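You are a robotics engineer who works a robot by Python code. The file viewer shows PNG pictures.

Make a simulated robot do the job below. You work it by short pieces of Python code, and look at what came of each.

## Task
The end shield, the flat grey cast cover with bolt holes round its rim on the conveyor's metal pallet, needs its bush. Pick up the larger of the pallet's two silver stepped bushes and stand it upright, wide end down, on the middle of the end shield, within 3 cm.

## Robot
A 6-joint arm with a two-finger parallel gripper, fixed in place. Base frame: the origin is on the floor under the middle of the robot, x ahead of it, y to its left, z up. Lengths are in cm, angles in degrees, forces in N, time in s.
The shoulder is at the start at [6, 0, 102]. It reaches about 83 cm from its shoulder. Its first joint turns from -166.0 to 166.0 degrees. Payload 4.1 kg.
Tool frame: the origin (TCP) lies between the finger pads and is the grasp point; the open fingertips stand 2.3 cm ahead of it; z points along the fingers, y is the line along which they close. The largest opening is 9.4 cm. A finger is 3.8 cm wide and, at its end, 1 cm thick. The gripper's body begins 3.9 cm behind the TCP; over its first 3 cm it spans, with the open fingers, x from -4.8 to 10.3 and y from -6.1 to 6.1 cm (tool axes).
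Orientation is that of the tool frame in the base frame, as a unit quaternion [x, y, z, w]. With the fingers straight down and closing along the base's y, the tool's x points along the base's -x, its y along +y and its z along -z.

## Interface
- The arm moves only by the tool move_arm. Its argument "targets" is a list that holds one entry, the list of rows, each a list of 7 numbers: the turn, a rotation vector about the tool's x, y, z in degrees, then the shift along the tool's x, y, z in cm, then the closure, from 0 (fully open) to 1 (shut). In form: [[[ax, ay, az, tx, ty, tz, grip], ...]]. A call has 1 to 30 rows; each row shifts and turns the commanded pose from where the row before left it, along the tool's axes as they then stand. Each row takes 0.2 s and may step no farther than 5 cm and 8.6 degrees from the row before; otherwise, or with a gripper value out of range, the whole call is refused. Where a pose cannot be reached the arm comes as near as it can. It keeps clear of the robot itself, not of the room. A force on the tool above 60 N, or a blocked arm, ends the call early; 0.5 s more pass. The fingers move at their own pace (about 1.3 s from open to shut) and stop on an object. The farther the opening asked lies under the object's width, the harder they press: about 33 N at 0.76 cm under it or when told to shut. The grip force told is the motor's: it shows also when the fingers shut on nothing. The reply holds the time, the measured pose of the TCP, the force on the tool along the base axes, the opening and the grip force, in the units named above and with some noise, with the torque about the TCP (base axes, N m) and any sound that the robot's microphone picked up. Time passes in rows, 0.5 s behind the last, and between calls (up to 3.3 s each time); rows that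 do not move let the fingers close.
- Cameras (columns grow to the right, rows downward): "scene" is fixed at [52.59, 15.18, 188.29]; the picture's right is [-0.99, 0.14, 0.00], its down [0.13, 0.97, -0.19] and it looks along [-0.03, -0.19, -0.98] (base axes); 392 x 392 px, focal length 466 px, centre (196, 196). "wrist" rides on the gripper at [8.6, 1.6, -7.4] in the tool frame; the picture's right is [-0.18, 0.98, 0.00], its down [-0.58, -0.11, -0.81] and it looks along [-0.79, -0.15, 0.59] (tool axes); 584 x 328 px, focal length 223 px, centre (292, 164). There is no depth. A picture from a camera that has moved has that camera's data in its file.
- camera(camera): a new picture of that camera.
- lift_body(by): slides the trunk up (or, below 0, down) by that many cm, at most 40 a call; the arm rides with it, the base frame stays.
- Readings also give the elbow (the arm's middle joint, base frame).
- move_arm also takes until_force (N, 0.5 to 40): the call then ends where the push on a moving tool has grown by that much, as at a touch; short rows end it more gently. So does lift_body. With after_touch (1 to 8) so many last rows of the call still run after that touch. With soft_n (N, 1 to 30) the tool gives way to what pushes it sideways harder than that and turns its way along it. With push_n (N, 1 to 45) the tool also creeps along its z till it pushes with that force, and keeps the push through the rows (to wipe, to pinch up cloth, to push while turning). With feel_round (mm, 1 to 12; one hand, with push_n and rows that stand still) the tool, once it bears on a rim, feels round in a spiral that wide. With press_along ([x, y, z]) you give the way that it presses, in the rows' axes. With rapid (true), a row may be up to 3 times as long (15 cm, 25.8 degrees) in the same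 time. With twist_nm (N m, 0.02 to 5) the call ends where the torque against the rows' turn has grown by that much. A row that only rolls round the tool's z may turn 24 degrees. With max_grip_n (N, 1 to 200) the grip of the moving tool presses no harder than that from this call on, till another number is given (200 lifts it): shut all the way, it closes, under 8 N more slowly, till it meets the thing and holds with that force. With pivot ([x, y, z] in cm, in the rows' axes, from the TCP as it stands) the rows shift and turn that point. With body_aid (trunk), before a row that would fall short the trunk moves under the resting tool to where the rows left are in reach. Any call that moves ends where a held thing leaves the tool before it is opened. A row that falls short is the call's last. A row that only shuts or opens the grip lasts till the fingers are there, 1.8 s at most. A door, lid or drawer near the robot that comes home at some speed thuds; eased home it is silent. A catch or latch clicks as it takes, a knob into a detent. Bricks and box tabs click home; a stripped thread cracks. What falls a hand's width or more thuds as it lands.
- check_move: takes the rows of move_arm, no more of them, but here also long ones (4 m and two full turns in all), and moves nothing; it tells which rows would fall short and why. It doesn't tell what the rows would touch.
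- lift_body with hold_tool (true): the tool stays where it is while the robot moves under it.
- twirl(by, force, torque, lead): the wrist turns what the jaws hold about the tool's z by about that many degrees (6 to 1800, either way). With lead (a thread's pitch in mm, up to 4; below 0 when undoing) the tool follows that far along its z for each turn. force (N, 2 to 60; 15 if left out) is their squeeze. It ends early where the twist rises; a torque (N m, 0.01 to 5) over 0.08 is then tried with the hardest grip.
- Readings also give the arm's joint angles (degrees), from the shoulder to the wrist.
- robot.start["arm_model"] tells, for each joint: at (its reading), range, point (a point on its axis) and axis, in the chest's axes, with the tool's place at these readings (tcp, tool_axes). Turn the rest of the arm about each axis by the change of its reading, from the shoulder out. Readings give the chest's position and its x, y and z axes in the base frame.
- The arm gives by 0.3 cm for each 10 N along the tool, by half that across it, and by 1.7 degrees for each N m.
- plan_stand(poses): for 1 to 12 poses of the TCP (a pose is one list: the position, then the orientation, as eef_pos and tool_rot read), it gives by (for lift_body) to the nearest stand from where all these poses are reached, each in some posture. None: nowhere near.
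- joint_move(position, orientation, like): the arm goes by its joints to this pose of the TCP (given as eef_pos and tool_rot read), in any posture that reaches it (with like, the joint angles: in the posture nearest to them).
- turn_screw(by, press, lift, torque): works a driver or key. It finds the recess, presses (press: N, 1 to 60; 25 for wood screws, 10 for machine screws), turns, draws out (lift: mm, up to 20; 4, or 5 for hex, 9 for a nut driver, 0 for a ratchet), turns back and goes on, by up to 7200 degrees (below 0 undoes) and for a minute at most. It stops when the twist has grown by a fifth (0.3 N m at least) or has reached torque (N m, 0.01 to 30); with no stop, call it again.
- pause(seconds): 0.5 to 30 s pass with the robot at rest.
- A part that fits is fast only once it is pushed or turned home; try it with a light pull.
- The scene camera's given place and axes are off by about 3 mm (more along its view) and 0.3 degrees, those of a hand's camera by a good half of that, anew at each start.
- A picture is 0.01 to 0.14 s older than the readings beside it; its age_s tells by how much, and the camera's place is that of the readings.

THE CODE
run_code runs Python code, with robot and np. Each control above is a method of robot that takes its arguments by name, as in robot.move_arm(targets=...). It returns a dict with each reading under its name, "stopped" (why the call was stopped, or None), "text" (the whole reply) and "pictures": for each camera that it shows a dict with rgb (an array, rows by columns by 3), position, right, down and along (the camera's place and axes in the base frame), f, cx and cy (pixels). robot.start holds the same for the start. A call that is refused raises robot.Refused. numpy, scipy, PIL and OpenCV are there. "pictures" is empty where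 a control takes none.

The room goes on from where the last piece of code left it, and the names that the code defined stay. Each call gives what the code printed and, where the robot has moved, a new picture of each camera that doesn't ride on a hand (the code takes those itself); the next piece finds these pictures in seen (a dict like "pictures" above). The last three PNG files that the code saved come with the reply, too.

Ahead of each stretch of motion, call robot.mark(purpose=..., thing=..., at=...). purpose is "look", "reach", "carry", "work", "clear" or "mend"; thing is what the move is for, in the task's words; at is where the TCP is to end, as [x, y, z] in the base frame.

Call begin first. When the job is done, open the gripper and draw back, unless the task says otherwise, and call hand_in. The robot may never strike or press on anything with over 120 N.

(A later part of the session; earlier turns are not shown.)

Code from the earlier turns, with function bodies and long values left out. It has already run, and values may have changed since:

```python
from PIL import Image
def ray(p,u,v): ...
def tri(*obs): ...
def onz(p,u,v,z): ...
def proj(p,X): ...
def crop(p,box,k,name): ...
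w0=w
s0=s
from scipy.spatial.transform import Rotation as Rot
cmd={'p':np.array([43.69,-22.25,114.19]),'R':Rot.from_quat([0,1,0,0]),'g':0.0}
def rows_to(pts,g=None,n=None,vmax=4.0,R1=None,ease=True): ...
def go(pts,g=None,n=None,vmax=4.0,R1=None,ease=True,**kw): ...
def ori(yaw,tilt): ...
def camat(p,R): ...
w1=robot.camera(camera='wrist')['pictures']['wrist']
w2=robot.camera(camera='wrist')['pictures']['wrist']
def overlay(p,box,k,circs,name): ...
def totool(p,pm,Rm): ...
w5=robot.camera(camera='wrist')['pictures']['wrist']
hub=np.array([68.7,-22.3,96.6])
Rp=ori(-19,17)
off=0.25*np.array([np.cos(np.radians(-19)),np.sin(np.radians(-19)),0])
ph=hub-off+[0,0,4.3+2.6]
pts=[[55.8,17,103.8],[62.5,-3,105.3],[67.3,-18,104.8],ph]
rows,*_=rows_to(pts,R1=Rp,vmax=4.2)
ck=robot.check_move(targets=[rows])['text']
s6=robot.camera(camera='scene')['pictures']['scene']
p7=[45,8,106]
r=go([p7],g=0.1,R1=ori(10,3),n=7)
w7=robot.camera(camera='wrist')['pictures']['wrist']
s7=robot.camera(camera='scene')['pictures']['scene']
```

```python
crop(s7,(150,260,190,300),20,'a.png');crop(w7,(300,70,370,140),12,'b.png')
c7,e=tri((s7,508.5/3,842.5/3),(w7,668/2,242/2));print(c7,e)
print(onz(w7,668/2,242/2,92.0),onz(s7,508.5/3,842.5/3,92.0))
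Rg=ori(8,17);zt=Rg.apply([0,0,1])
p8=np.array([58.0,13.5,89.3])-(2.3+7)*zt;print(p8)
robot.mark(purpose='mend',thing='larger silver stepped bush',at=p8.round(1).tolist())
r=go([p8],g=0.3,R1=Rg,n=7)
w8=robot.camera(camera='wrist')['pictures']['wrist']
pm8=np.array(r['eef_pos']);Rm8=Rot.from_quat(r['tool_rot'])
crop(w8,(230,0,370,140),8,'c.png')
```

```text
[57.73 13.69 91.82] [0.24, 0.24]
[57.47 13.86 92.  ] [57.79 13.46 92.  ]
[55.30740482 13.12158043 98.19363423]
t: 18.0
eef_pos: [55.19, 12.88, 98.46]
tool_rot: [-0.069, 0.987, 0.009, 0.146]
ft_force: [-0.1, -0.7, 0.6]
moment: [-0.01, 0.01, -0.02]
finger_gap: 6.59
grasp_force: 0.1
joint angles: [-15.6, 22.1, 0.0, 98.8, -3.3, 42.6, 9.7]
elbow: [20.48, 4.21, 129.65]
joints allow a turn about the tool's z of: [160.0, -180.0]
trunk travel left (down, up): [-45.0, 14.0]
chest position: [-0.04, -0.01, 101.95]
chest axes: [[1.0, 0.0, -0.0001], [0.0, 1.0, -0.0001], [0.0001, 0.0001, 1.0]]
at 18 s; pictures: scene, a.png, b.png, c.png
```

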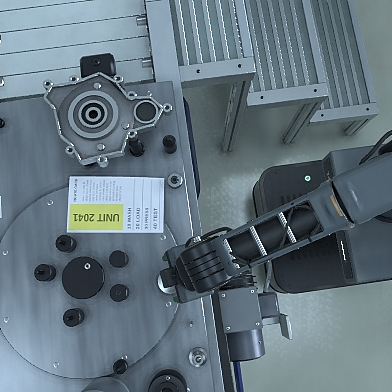

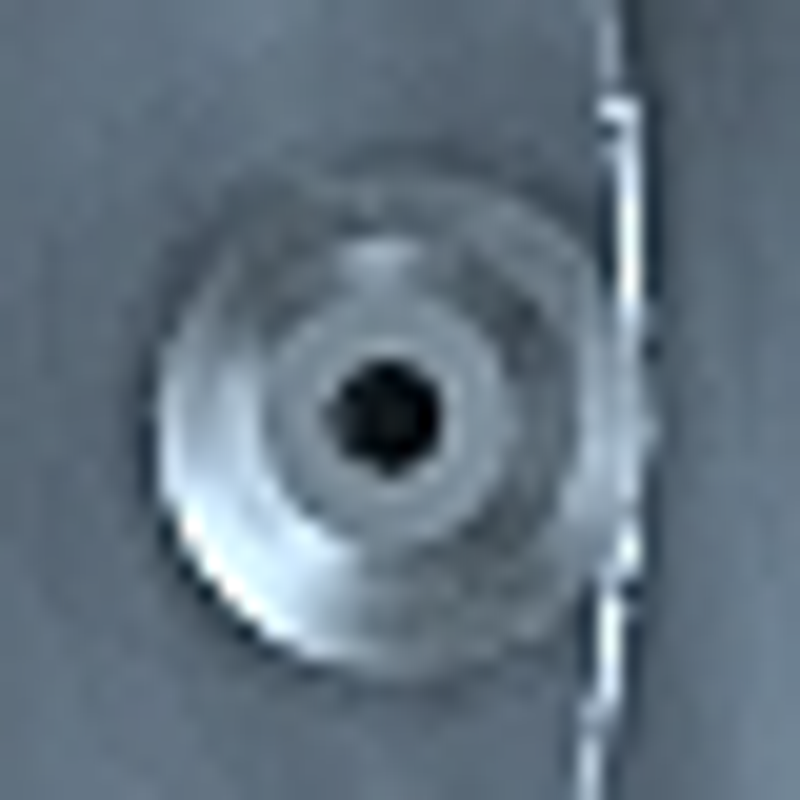

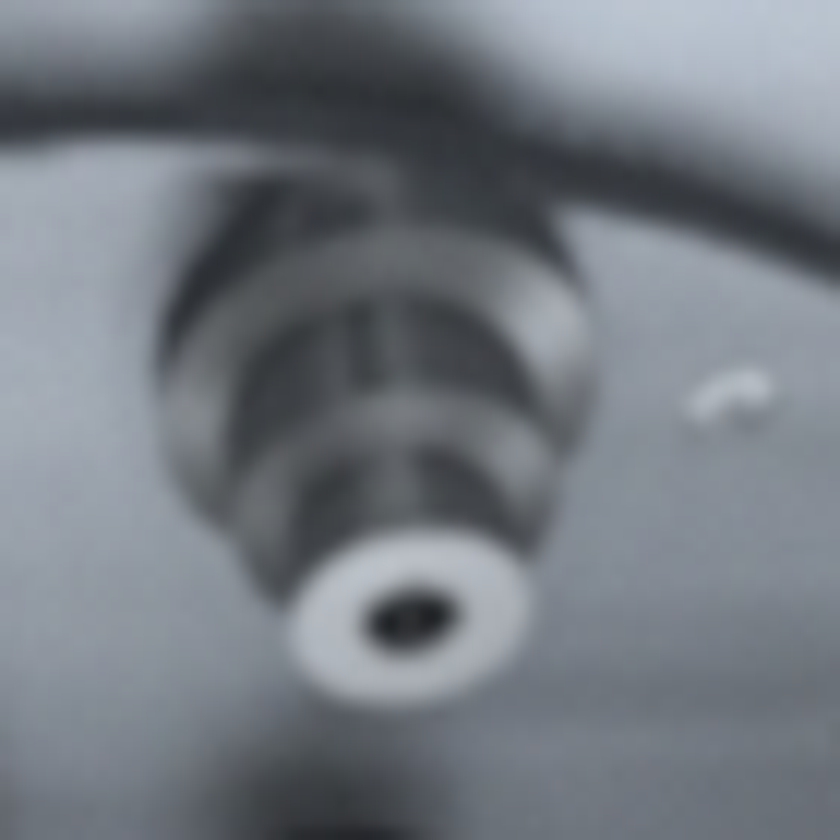

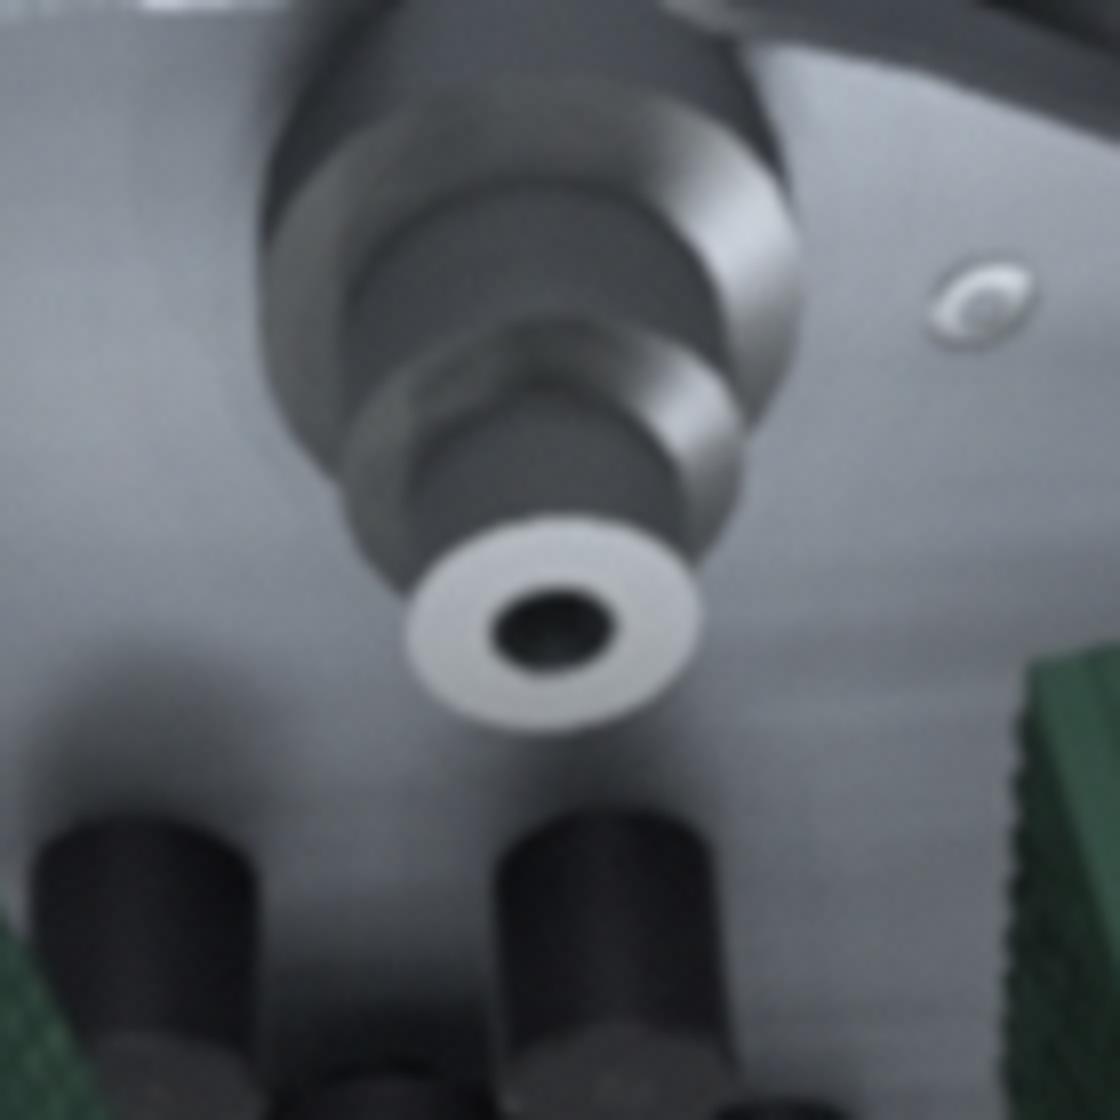

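```python
rs=[robot.camera(camera='wrist') for _ in range(6)]
print(rs[0].keys())
Pm=np.array([q['pictures']['wrist']['position'] for q in rs]);print(Pm.mean(0),Pm.std(0),w8['position'])
if 'eef_pos' in rs[0]: print(np.mean([q['eef_pos'] for q in rs],0))
print(tri((w7,300+411/12,70+620/12),(w8,230+553/8,628/8)))
print('screw',tri((w7,300+730/12,70+402/12),(w8,230+982/8,303/8)),tri((w2,230+52/7,428/7),(w8,230+982/8,303/8)),tri((w5,200+130/5,148/5),(w8,230+982/8,303/8)))
for zz in (91.8,92.0,92.2):
    c=onz(w8,230+553/8,628/8,zz); 
    a=onz(w8,230+405/8,640/8,zz);b=onz(w8,230+703/8,608/8,zz);print(c,np.linalg.norm(a-b))
a=onz(w2,230+342/7,430/7,90.87);b=onz(w2,230+594/7,412/7,90.87);print(np.linalg.norm(a-b))
x8,y8,z8=onz(w8,230+553/8,628/8,92.05)
overlay(w8,(230,0,370,140),8,[(x8,y8,z8,1.28,'red'),(x8,y8,z8-1.45,1.25,'red'),(x8,y8,z8-1.6,1.8,'yellow'),(x8,y8,z8-3.25,1.78,'yellow'),(x8,y8,z8-3.35,2.55,'cyan'),(x8,y8,z8-4.7,2.55,'cyan')],'a.png')
```

```text
dict_keys(['stopped', 'text', 'taken', 'pictures'])
[ 44.68  13.22 103.05] [0. 0. 0.] [ 44.68  13.22 103.05]
(array([57.2 , 13.8 , 92.36]), [0.02, 0.02])
screw (array([57.94, 18.24, 88.17]), [0.0, 0.0]) (array([58.58, 18.49, 87.36]), [0.07, 0.07]) (array([58.42, 18.43, 87.6 ]), [0.02, 0.02])
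[57.83 13.83 91.8 ] 2.694178910169107
[57.59 13.81 92.  ] 2.6542418879974
[57.36 13.8  92.2 ] 2.6037665025881256
2.6460914572251664
at 18 s; pictures: a.png
```

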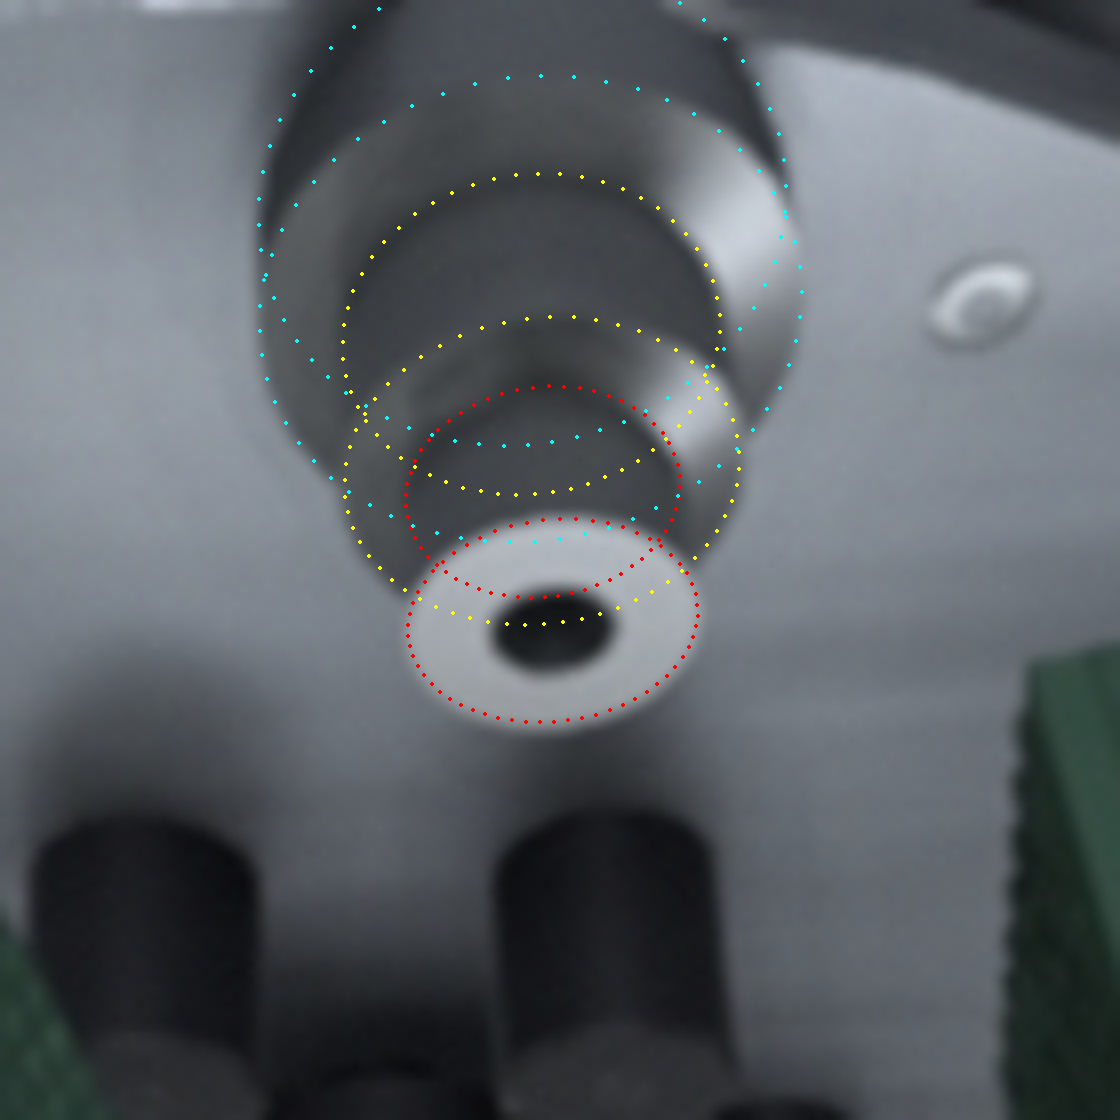

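```python
cmd['p']=pm8.copy()
pa=np.array([57.56,13.64,92.0])
rows,p,R,g=rows_to([pa],g=0.53,n=14,ease=False)
dn=R.inv().apply([0,0,-1.0])
rows+=[[0,0,0,*map(float,dn*0.14),0.53]]*8
rows+=[[0,0,0,*map(float,-dn*0.12),0.53],[0,0,0,0,0,0,1.0],[0,0,0,0,0,0,1.0]]
robot.mark(purpose='mend',thing='larger silver stepped bush',at=[57.6,13.6,91.4])
r=robot.move_arm(targets=[rows],until_force=3,after_touch=3)
print(r['text'])
cmd.update(p=np.array(r['eef_pos']),g=1.0)
w9=robot.camera(camera='wrist')['pictures']['wrist']
crop(w9,(200,40,400,230),6,'a.png')
```

```text
t: 23.8
eef_pos: [57.52, 13.85, 91.24]
tool_rot: [-0.067, 0.987, 0.01, 0.147]
ft_force: [0.2, -0.2, 0.7]
mean force: [0.28, -0.34, 0.58]
moment: [-0.1, 0.0, -0.02]
finger_gap: 3.3
grasp_force: 33.2
joint angles: [-15.8, 32.1, 0.0, 96.6, -3.9, 34.5, 10.8]
elbow: [24.94, 5.42, 126.32]
joints allow a turn about the tool's z of: [160.0, -180.0]
a touch in row 21; it went on from row 23
trunk travel left (down, up): [-45.0, 14.0]
chest position: [-0.06, -0.02, 101.95]
chest axes: [[1.0, -0.0001, 0.0001], [0.0001, 1.0, 0.0], [-0.0001, 0.0, 1.0]]
at 24 s; pictures: scene, a.png
```

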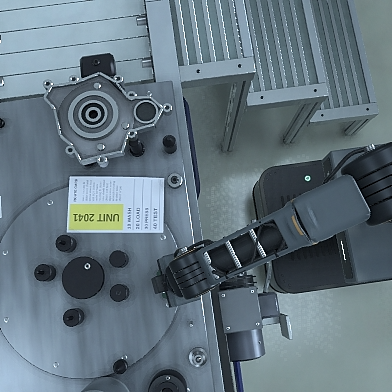

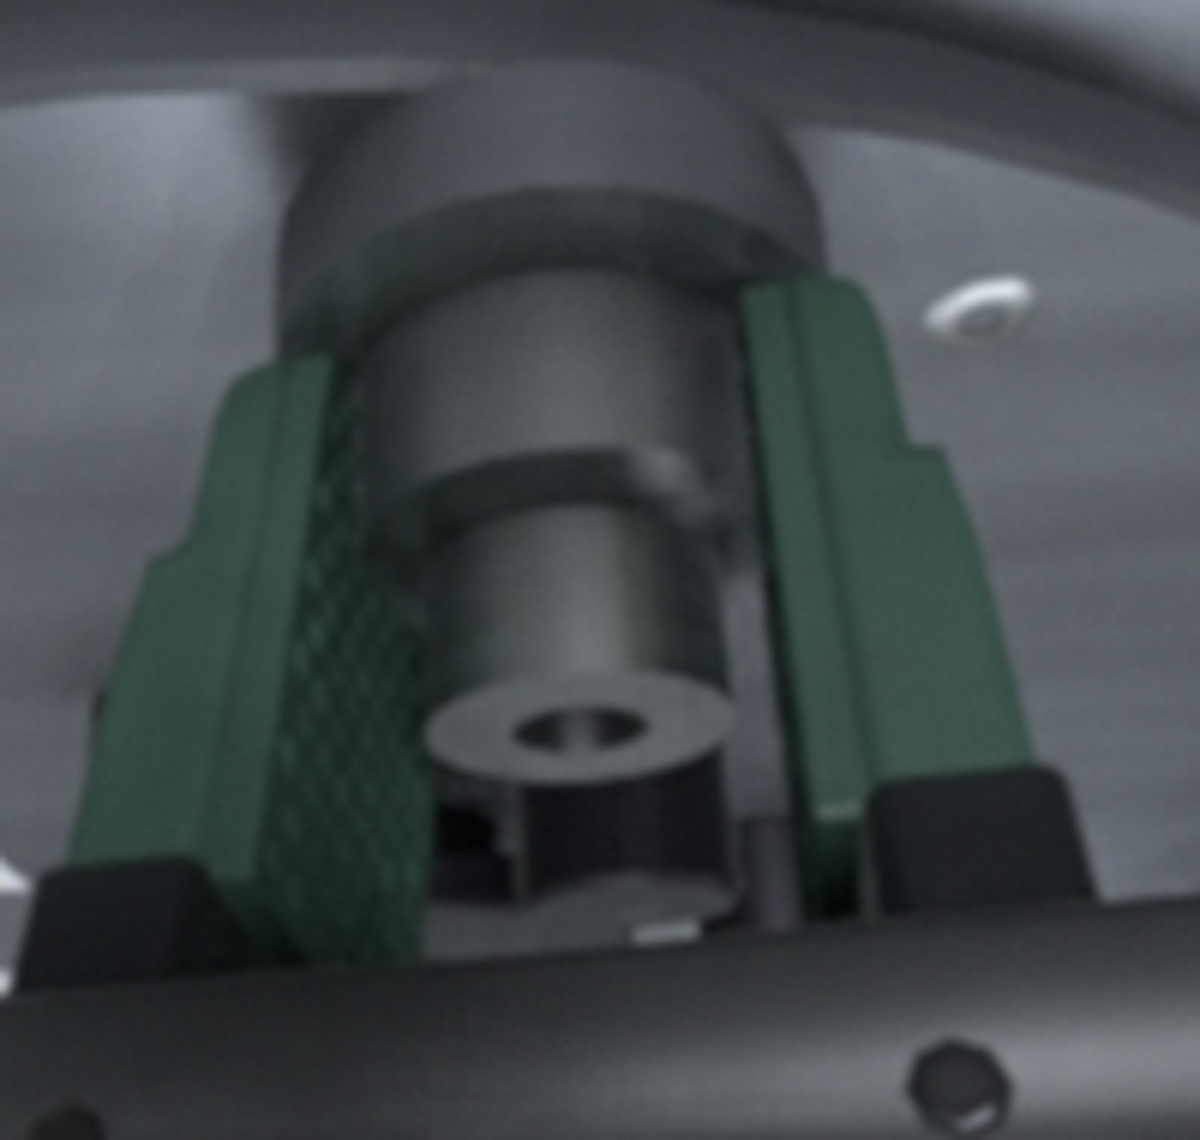

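```python
hub=np.array([68.55,-22.2,96.7])
ph=hub+[0.1,0,4.0+1.8]
p0=cmd['p']
pts=[p0+[0,-0.2,2.5],[58.6,10,98.0],[62.3,-2,102.3],[66.6,-15.5,103.6],ph]
rows,*_=rows_to(pts,R1=Rp,vmax=2.6)
ck=robot.check_move(targets=[rows])['text'];print(len(rows),ck)
if 'every row' in ck:
    robot.mark(purpose='carry',thing='larger silver stepped bush',at=ph.round(1).tolist())
    r=go(pts,R1=Rp,vmax=2.6)
    w10=robot.camera(camera='wrist')['pictures']['wrist']
    Image.fromarray(w10['rgb']).resize((1168,656),Image.BICUBIC).save('wrist.png')
    overlay(w10,(170,0,430,200),5,[(*hub,5.1,'red'),(*hub,2.95,'yellow')],'a.png')
```

```text
25 every row is in reach
t: 29.1
eef_pos: [68.73, -22.29, 102.62]
tool_rot: [0.165, 0.976, -0.025, 0.143]
ft_force: [-0.4, -0.1, -3.6]
moment: [-0.03, 0.0, 0.01]
finger_gap: 3.3
grasp_force: 33.1
joint angles: [19.5, 54.8, 0.0, 37.0, 0.0, 71.4, -0.2]
elbow: [31.95, -9.38, 116.93]
joints allow a turn about the tool's z of: [170.0, -170.0]
trunk travel left (down, up): [-45.0, 14.0]
chest position: [-0.04, -0.03, 101.95]
chest axes: [[1.0, 0.0, -0.0001], [0.0, 1.0, 0.0001], [0.0001, -0.0001, 1.0]]
at 29 s; pictures: scene, wrist.png, a.png
```

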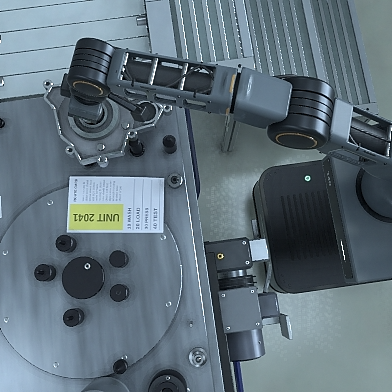

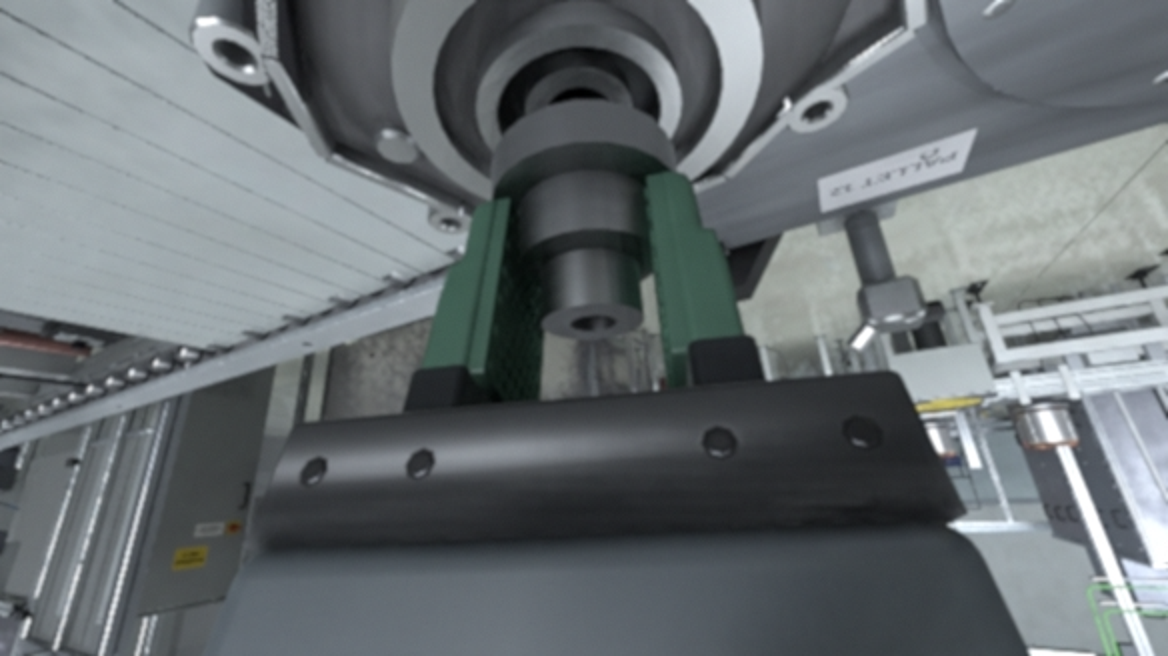

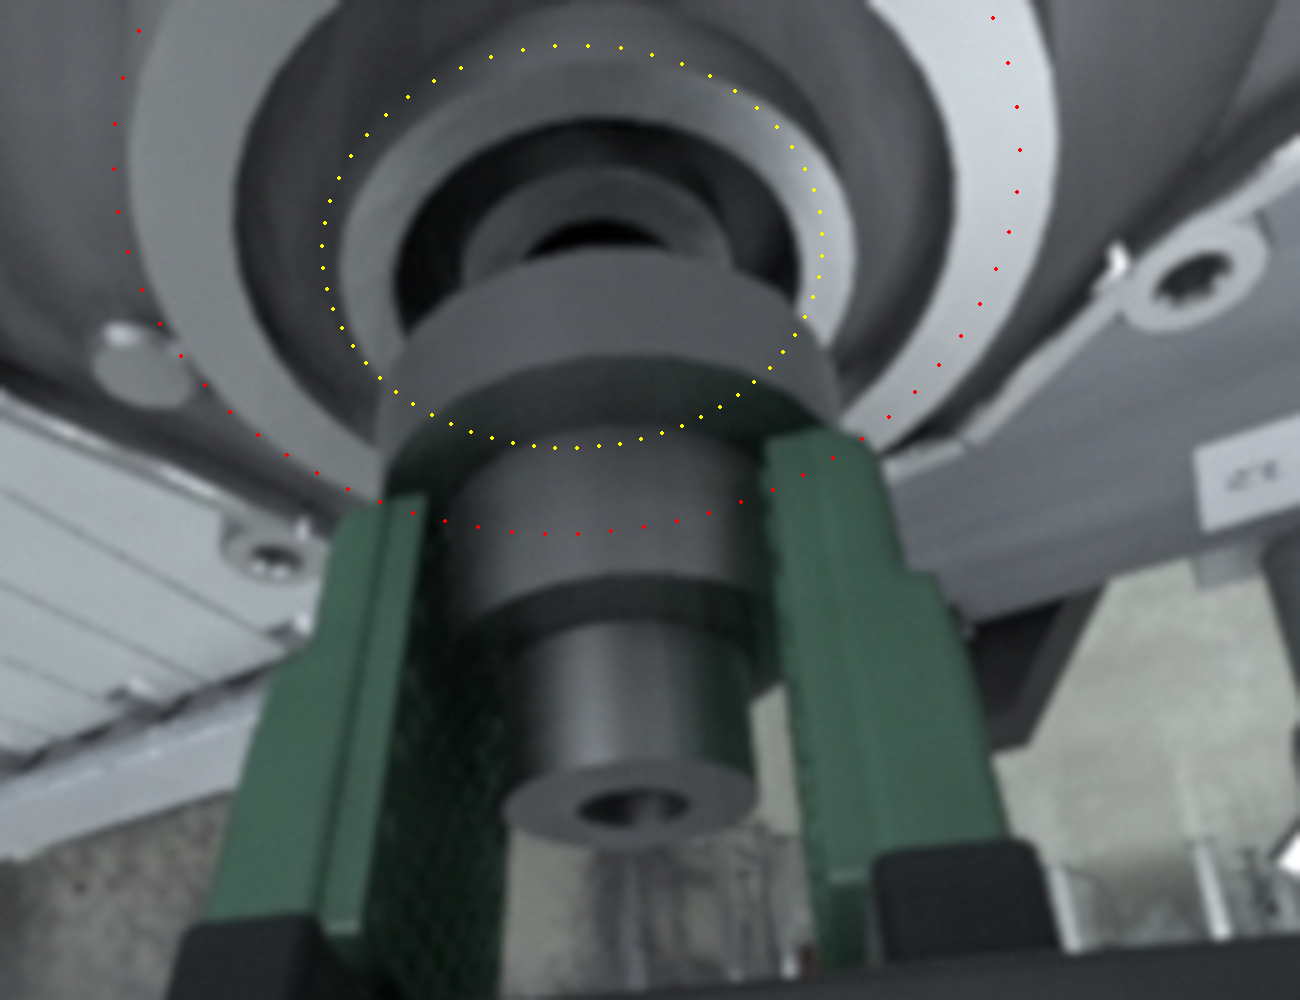

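```python
hc,e=tri((w10,170+598/5,268/5),(w1,77/2,337/2),(w7,214/2,388/2),(w0,635/2,324/2));print(hc,e)
hc2=onz(w10,170+598/5,268/5,hc[2]);print(hc2)
pm10=np.array(r['eef_pos'])
bt=onz(w10,170+633/5,806/5,pm10[2]+0.72);print('bush top',bt,pm10)
overlay(w10,(170,0,430,200),5,[(*hc2,5.1,'red'),(*hc2,2.95,'yellow'),(*hc2,1.6,'yellow'),(*bt,1.28,'cyan'),(bt[0],bt[1],bt[2]-4.7,2.55,'cyan')],'a.png')
```

```text
[ 68.39 -21.98  96.77] [0.19, 0.19, 0.11, 0.13]
[ 68.38 -21.78  96.77]
bush top [ 68.81 -21.98 103.34] [ 68.73 -22.29 102.62]
at 29 s; pictures: a.png
```

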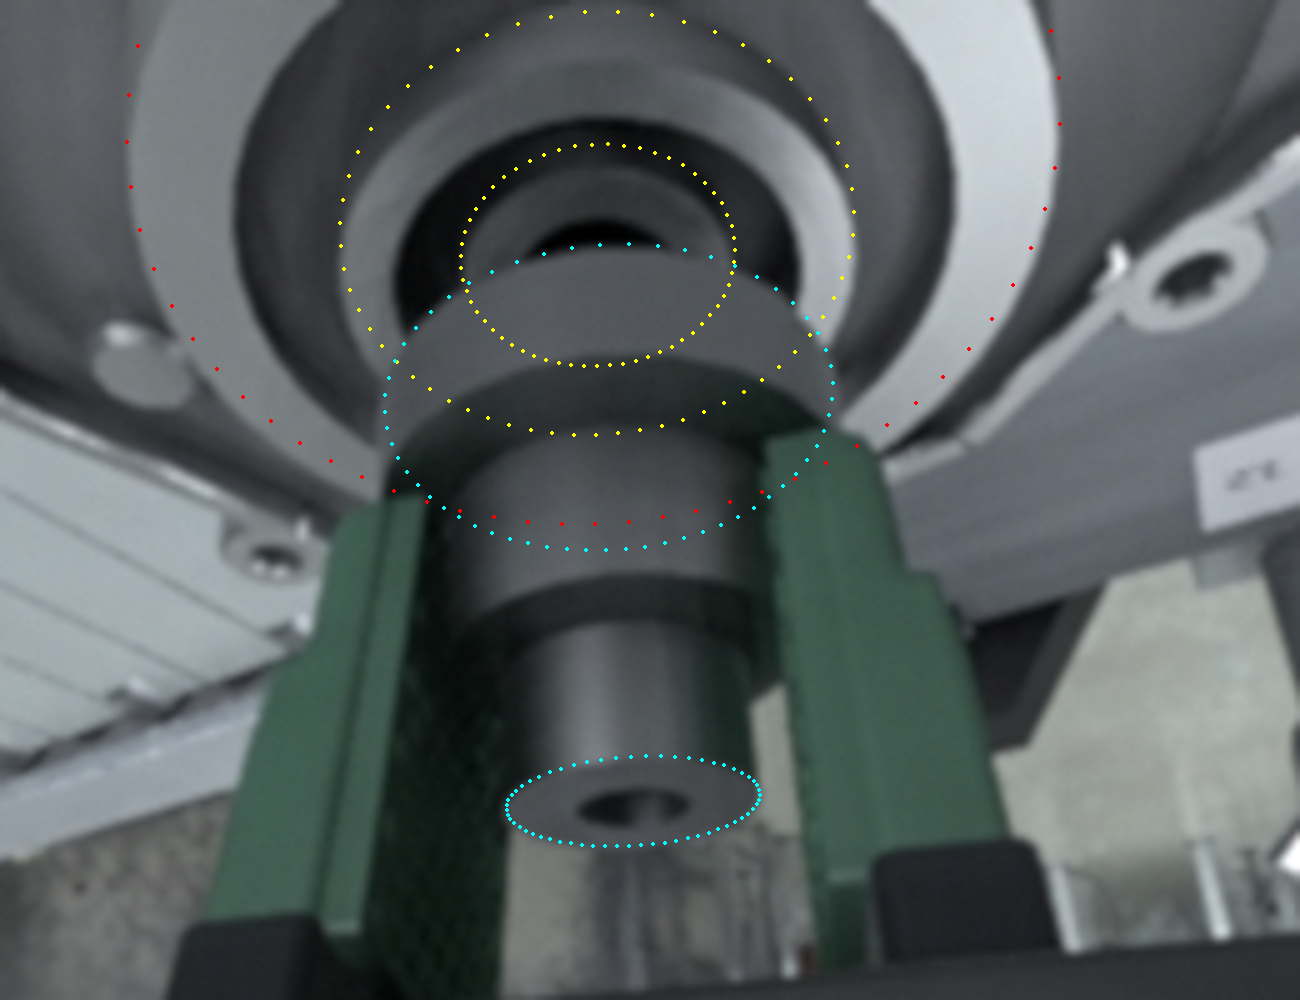

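```python
R=cmd['R'];dn=R.inv().apply([0,0,-1.0]);side=R.inv().apply([-0.03,0.04,0])
rows=[[0,0,0,*map(float,dn*0.42+side),1.0]]*3+[[0,0,0,*map(float,dn*0.13),1.0]]*14
robot.mark(purpose='carry',thing='larger silver stepped bush',at=[68.6,-22.1,100.7])
r=robot.move_arm(targets=[rows],until_force=4)
print(r['text'])
w11=robot.camera(camera='wrist')['pictures']['wrist']
crop(w11,(170,0,430,200),5,'a.png')
```

```text
t: 31.8
eef_pos: [68.62, -22.14, 100.68]
tool_rot: [0.165, 0.975, -0.025, 0.144]
ft_force: [0.1, 0.1, -2.4]
moment: [0.03, -0.05, -0.04]
finger_gap: 3.3
grasp_force: 32.8
joint angles: [19.4, 53.8, 0.0, 42.0, 0.0, 67.3, -0.2]
elbow: [31.86, -9.23, 117.51]
joints allow a turn about the tool's z of: [170.0, -170.0]
trunk travel left (down, up): [-45.0, 14.0]
chest position: [-0.04, -0.03, 101.95]
chest axes: [[1.0, 0.0, -0.0002], [0.0, 1.0, 0.0], [0.0002, 0.0, 1.0]]
stopped in row 11: the force on the tool changed by as much as was asked; the commanded pose now lies on the row's line, as far along as the tool got
at 32 s; pictures: scene, a.png
```

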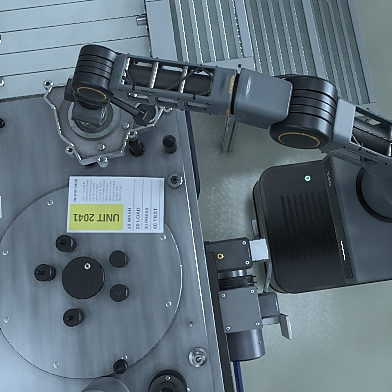

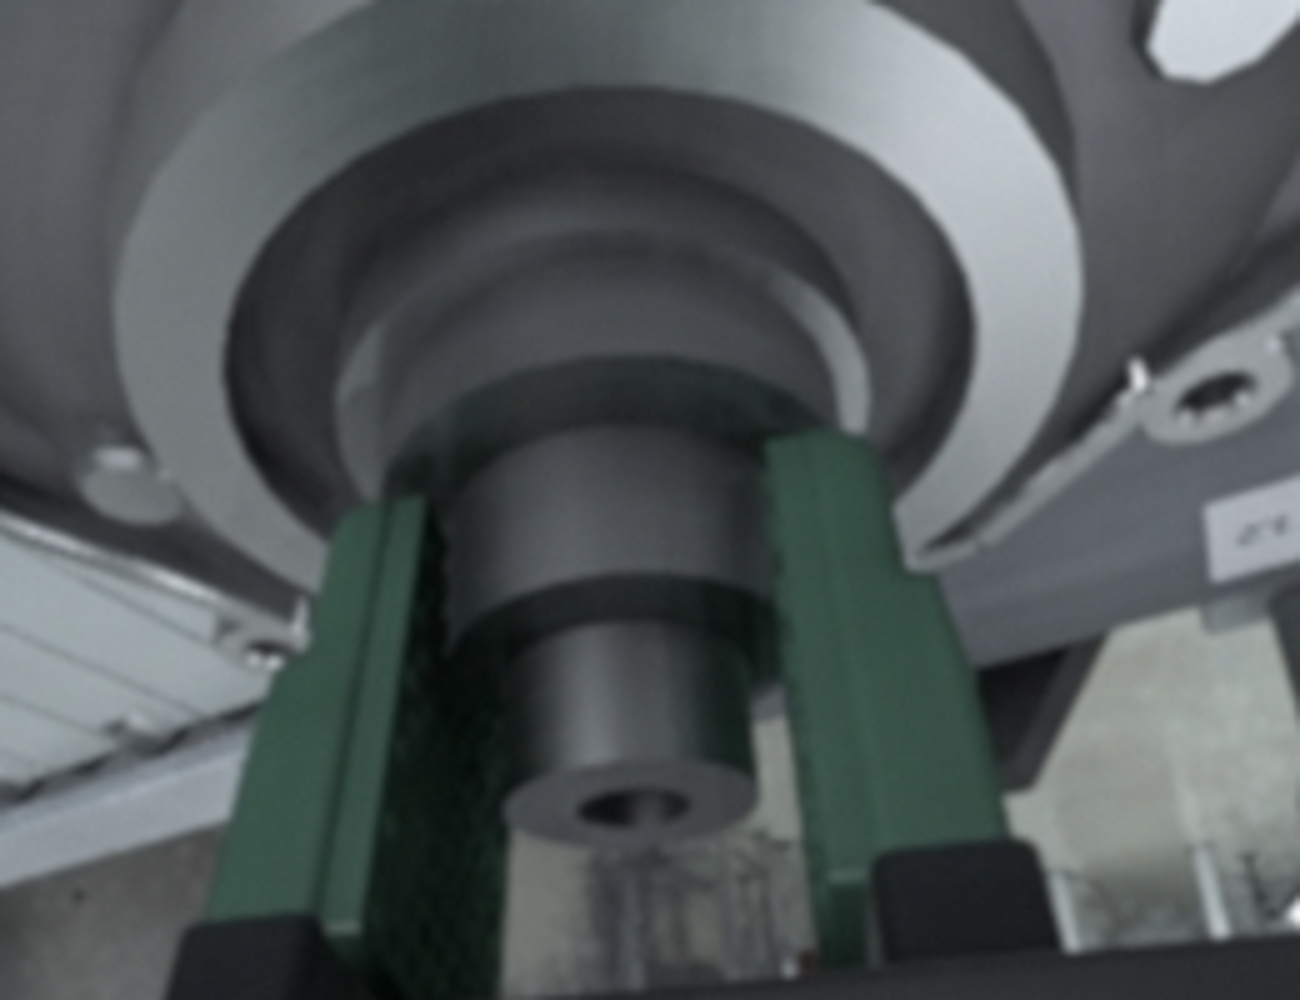

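```python
cmd['p']=np.array(r['eef_pos']);cmd['g']=0.35
zt=cmd['R'].apply([0,0,1])
pe=np.array([56.5,-19.0,111.0])
rows,p,R,g=rows_to([cmd['p']-4*zt,cmd['p']-7*zt+[-2,0.6,0],pe],g=0.0,vmax=3.2)
rows=[[0,0,0,*map(float,dn*0.05),1.0],[0,0,0,0,0,0,0.35]]+rows
robot.mark(purpose='clear',thing='larger silver stepped bush',at=pe.tolist())
r=robot.move_arm(targets=[rows]);cmd.update(p=p,g=g)
print(r['text'])
w12=robot.camera(camera='wrist')['pictures']['wrist']
s12=robot.camera(camera='scene')['pictures']['scene']
crop(w12,(190,20,390,200),6,'a.png');crop(s12,(30,50,190,190),7,'b.png')
Image.fromarray(s12['rgb']).resize((1176,1176),Image.BICUBIC).save('scene.png')
```

```text
t: 35.3
eef_pos: [56.56, -18.9, 111.14]
tool_rot: [0.164, 0.976, -0.026, 0.143]
ft_force: [0.2, 0.3, 0.8]
moment: [-0.01, 0.01, 0.0]
finger_gap: 9.4
grasp_force: 0.1
joint angles: [20.6, 21.8, 0.0, 77.1, 0.2, 64.3, -1.5]
elbow: [20.07, -5.2, 129.55]
joints allow a turn about the tool's z of: [170.0, -170.0]
trunk travel left (down, up): [-45.0, 14.0]
chest position: [-0.04, -0.02, 101.95]
chest axes: [[1.0, 0.0, -0.0001], [0.0, 1.0, 0.0], [0.0001, 0.0, 1.0]]
at 35 s; pictures: scene, a.png, b.png, scene.png
```

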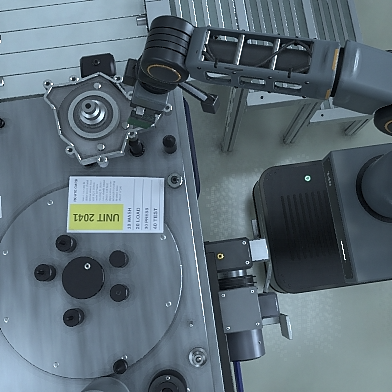

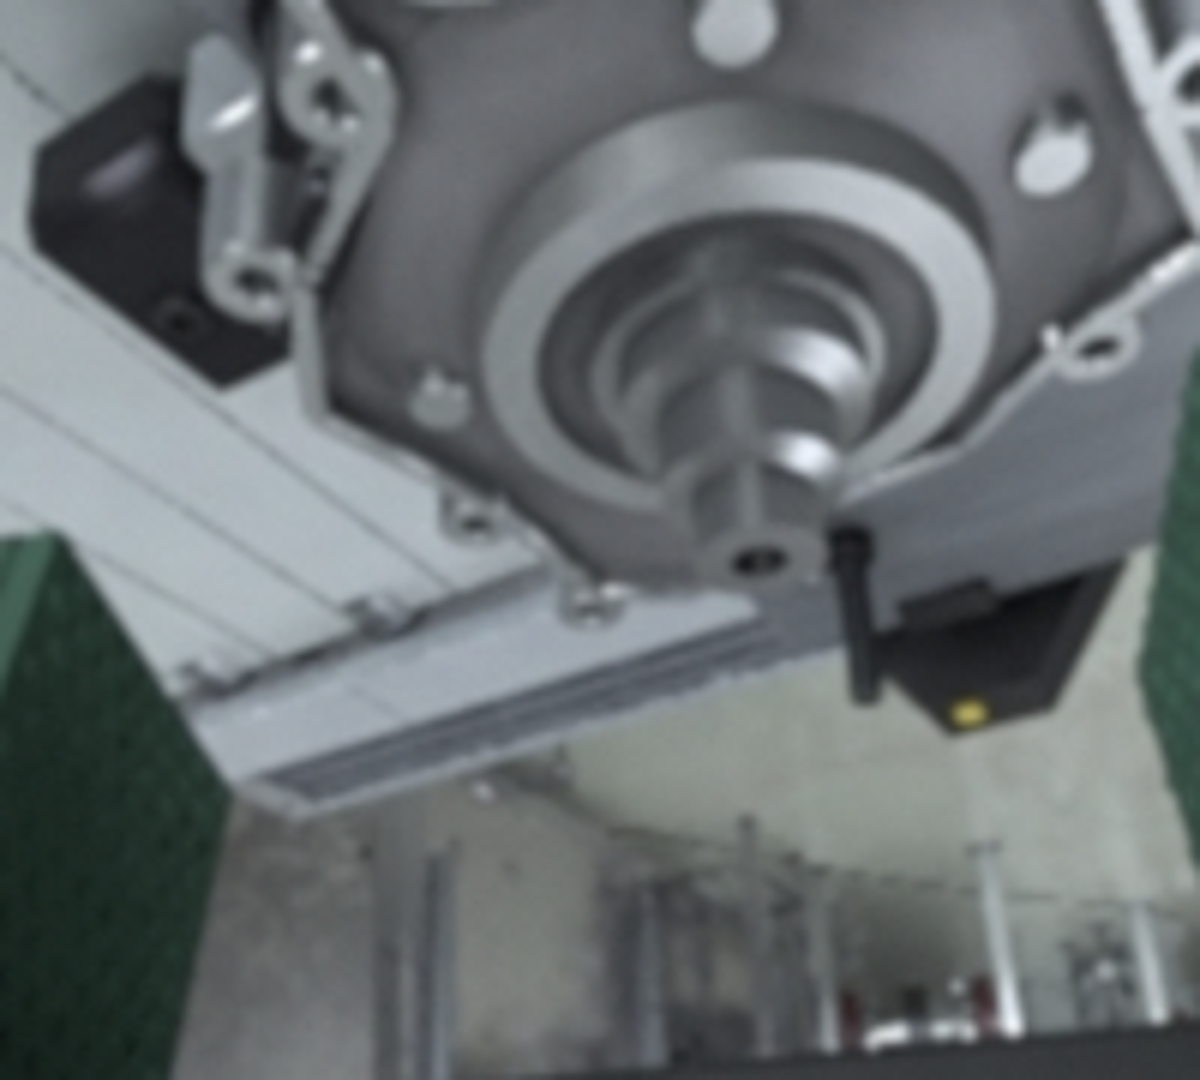

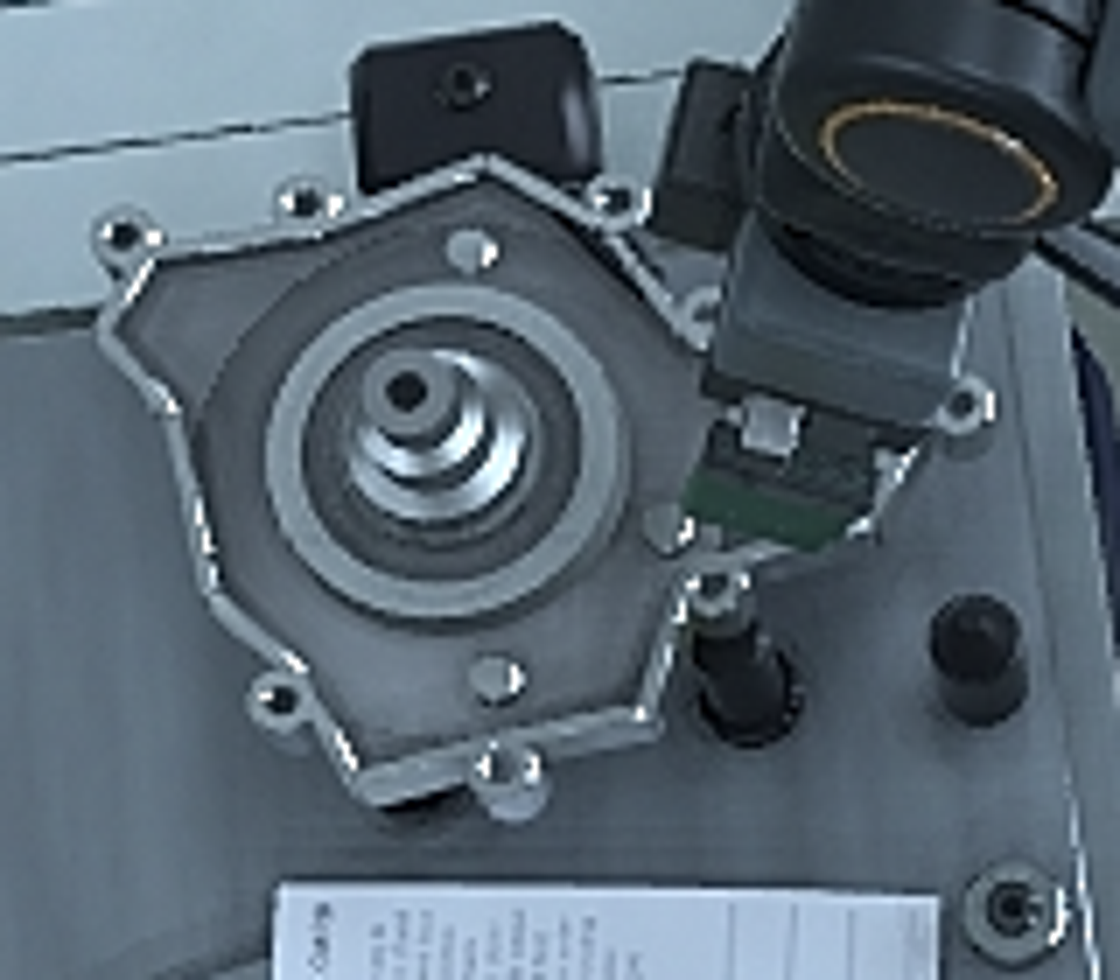

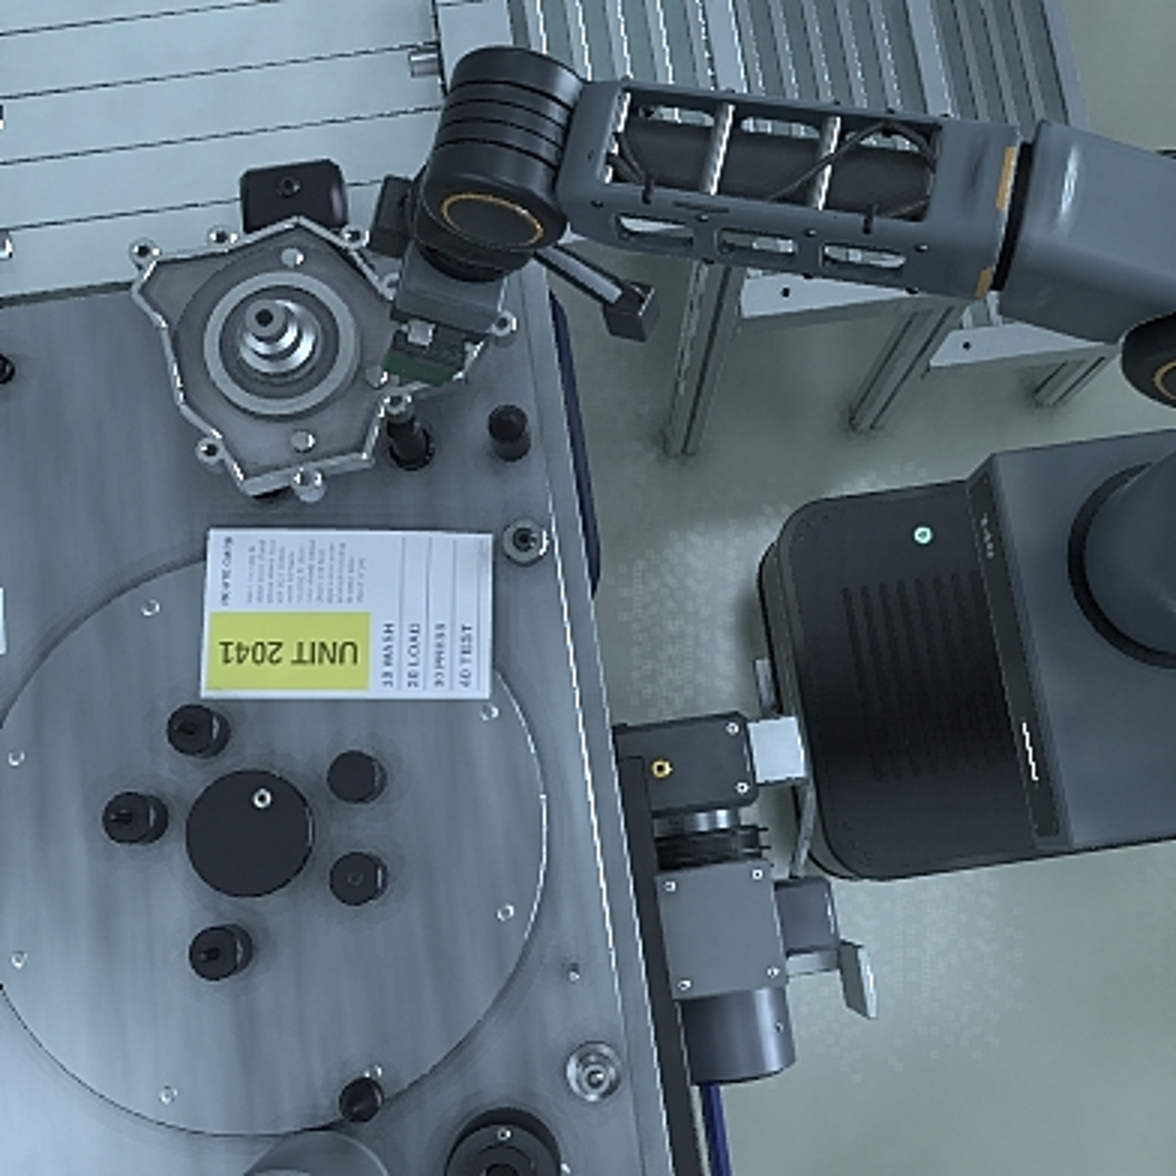

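```python
t,e=tri((s12,30+404/7,50+390/7),(w12,190+760/6,20+560/6));print(t,e)
h=tri((s0,280/3,343/3),(w1,77/2,337/2),(w0,635/2,324/2))[0];print(h,np.linalg.norm((t-h)[:2]),t[2]-h[2])
```

```text
[ 68.99 -22.07 101.41] [0.15, 0.15]
[ 68.73 -22.26  96.62] 0.3220248437620858 4.789999999999992
at 35 s; pictures: none, as the robot has not moved
```

Request:
hand_in()

```text
Handed in.
```

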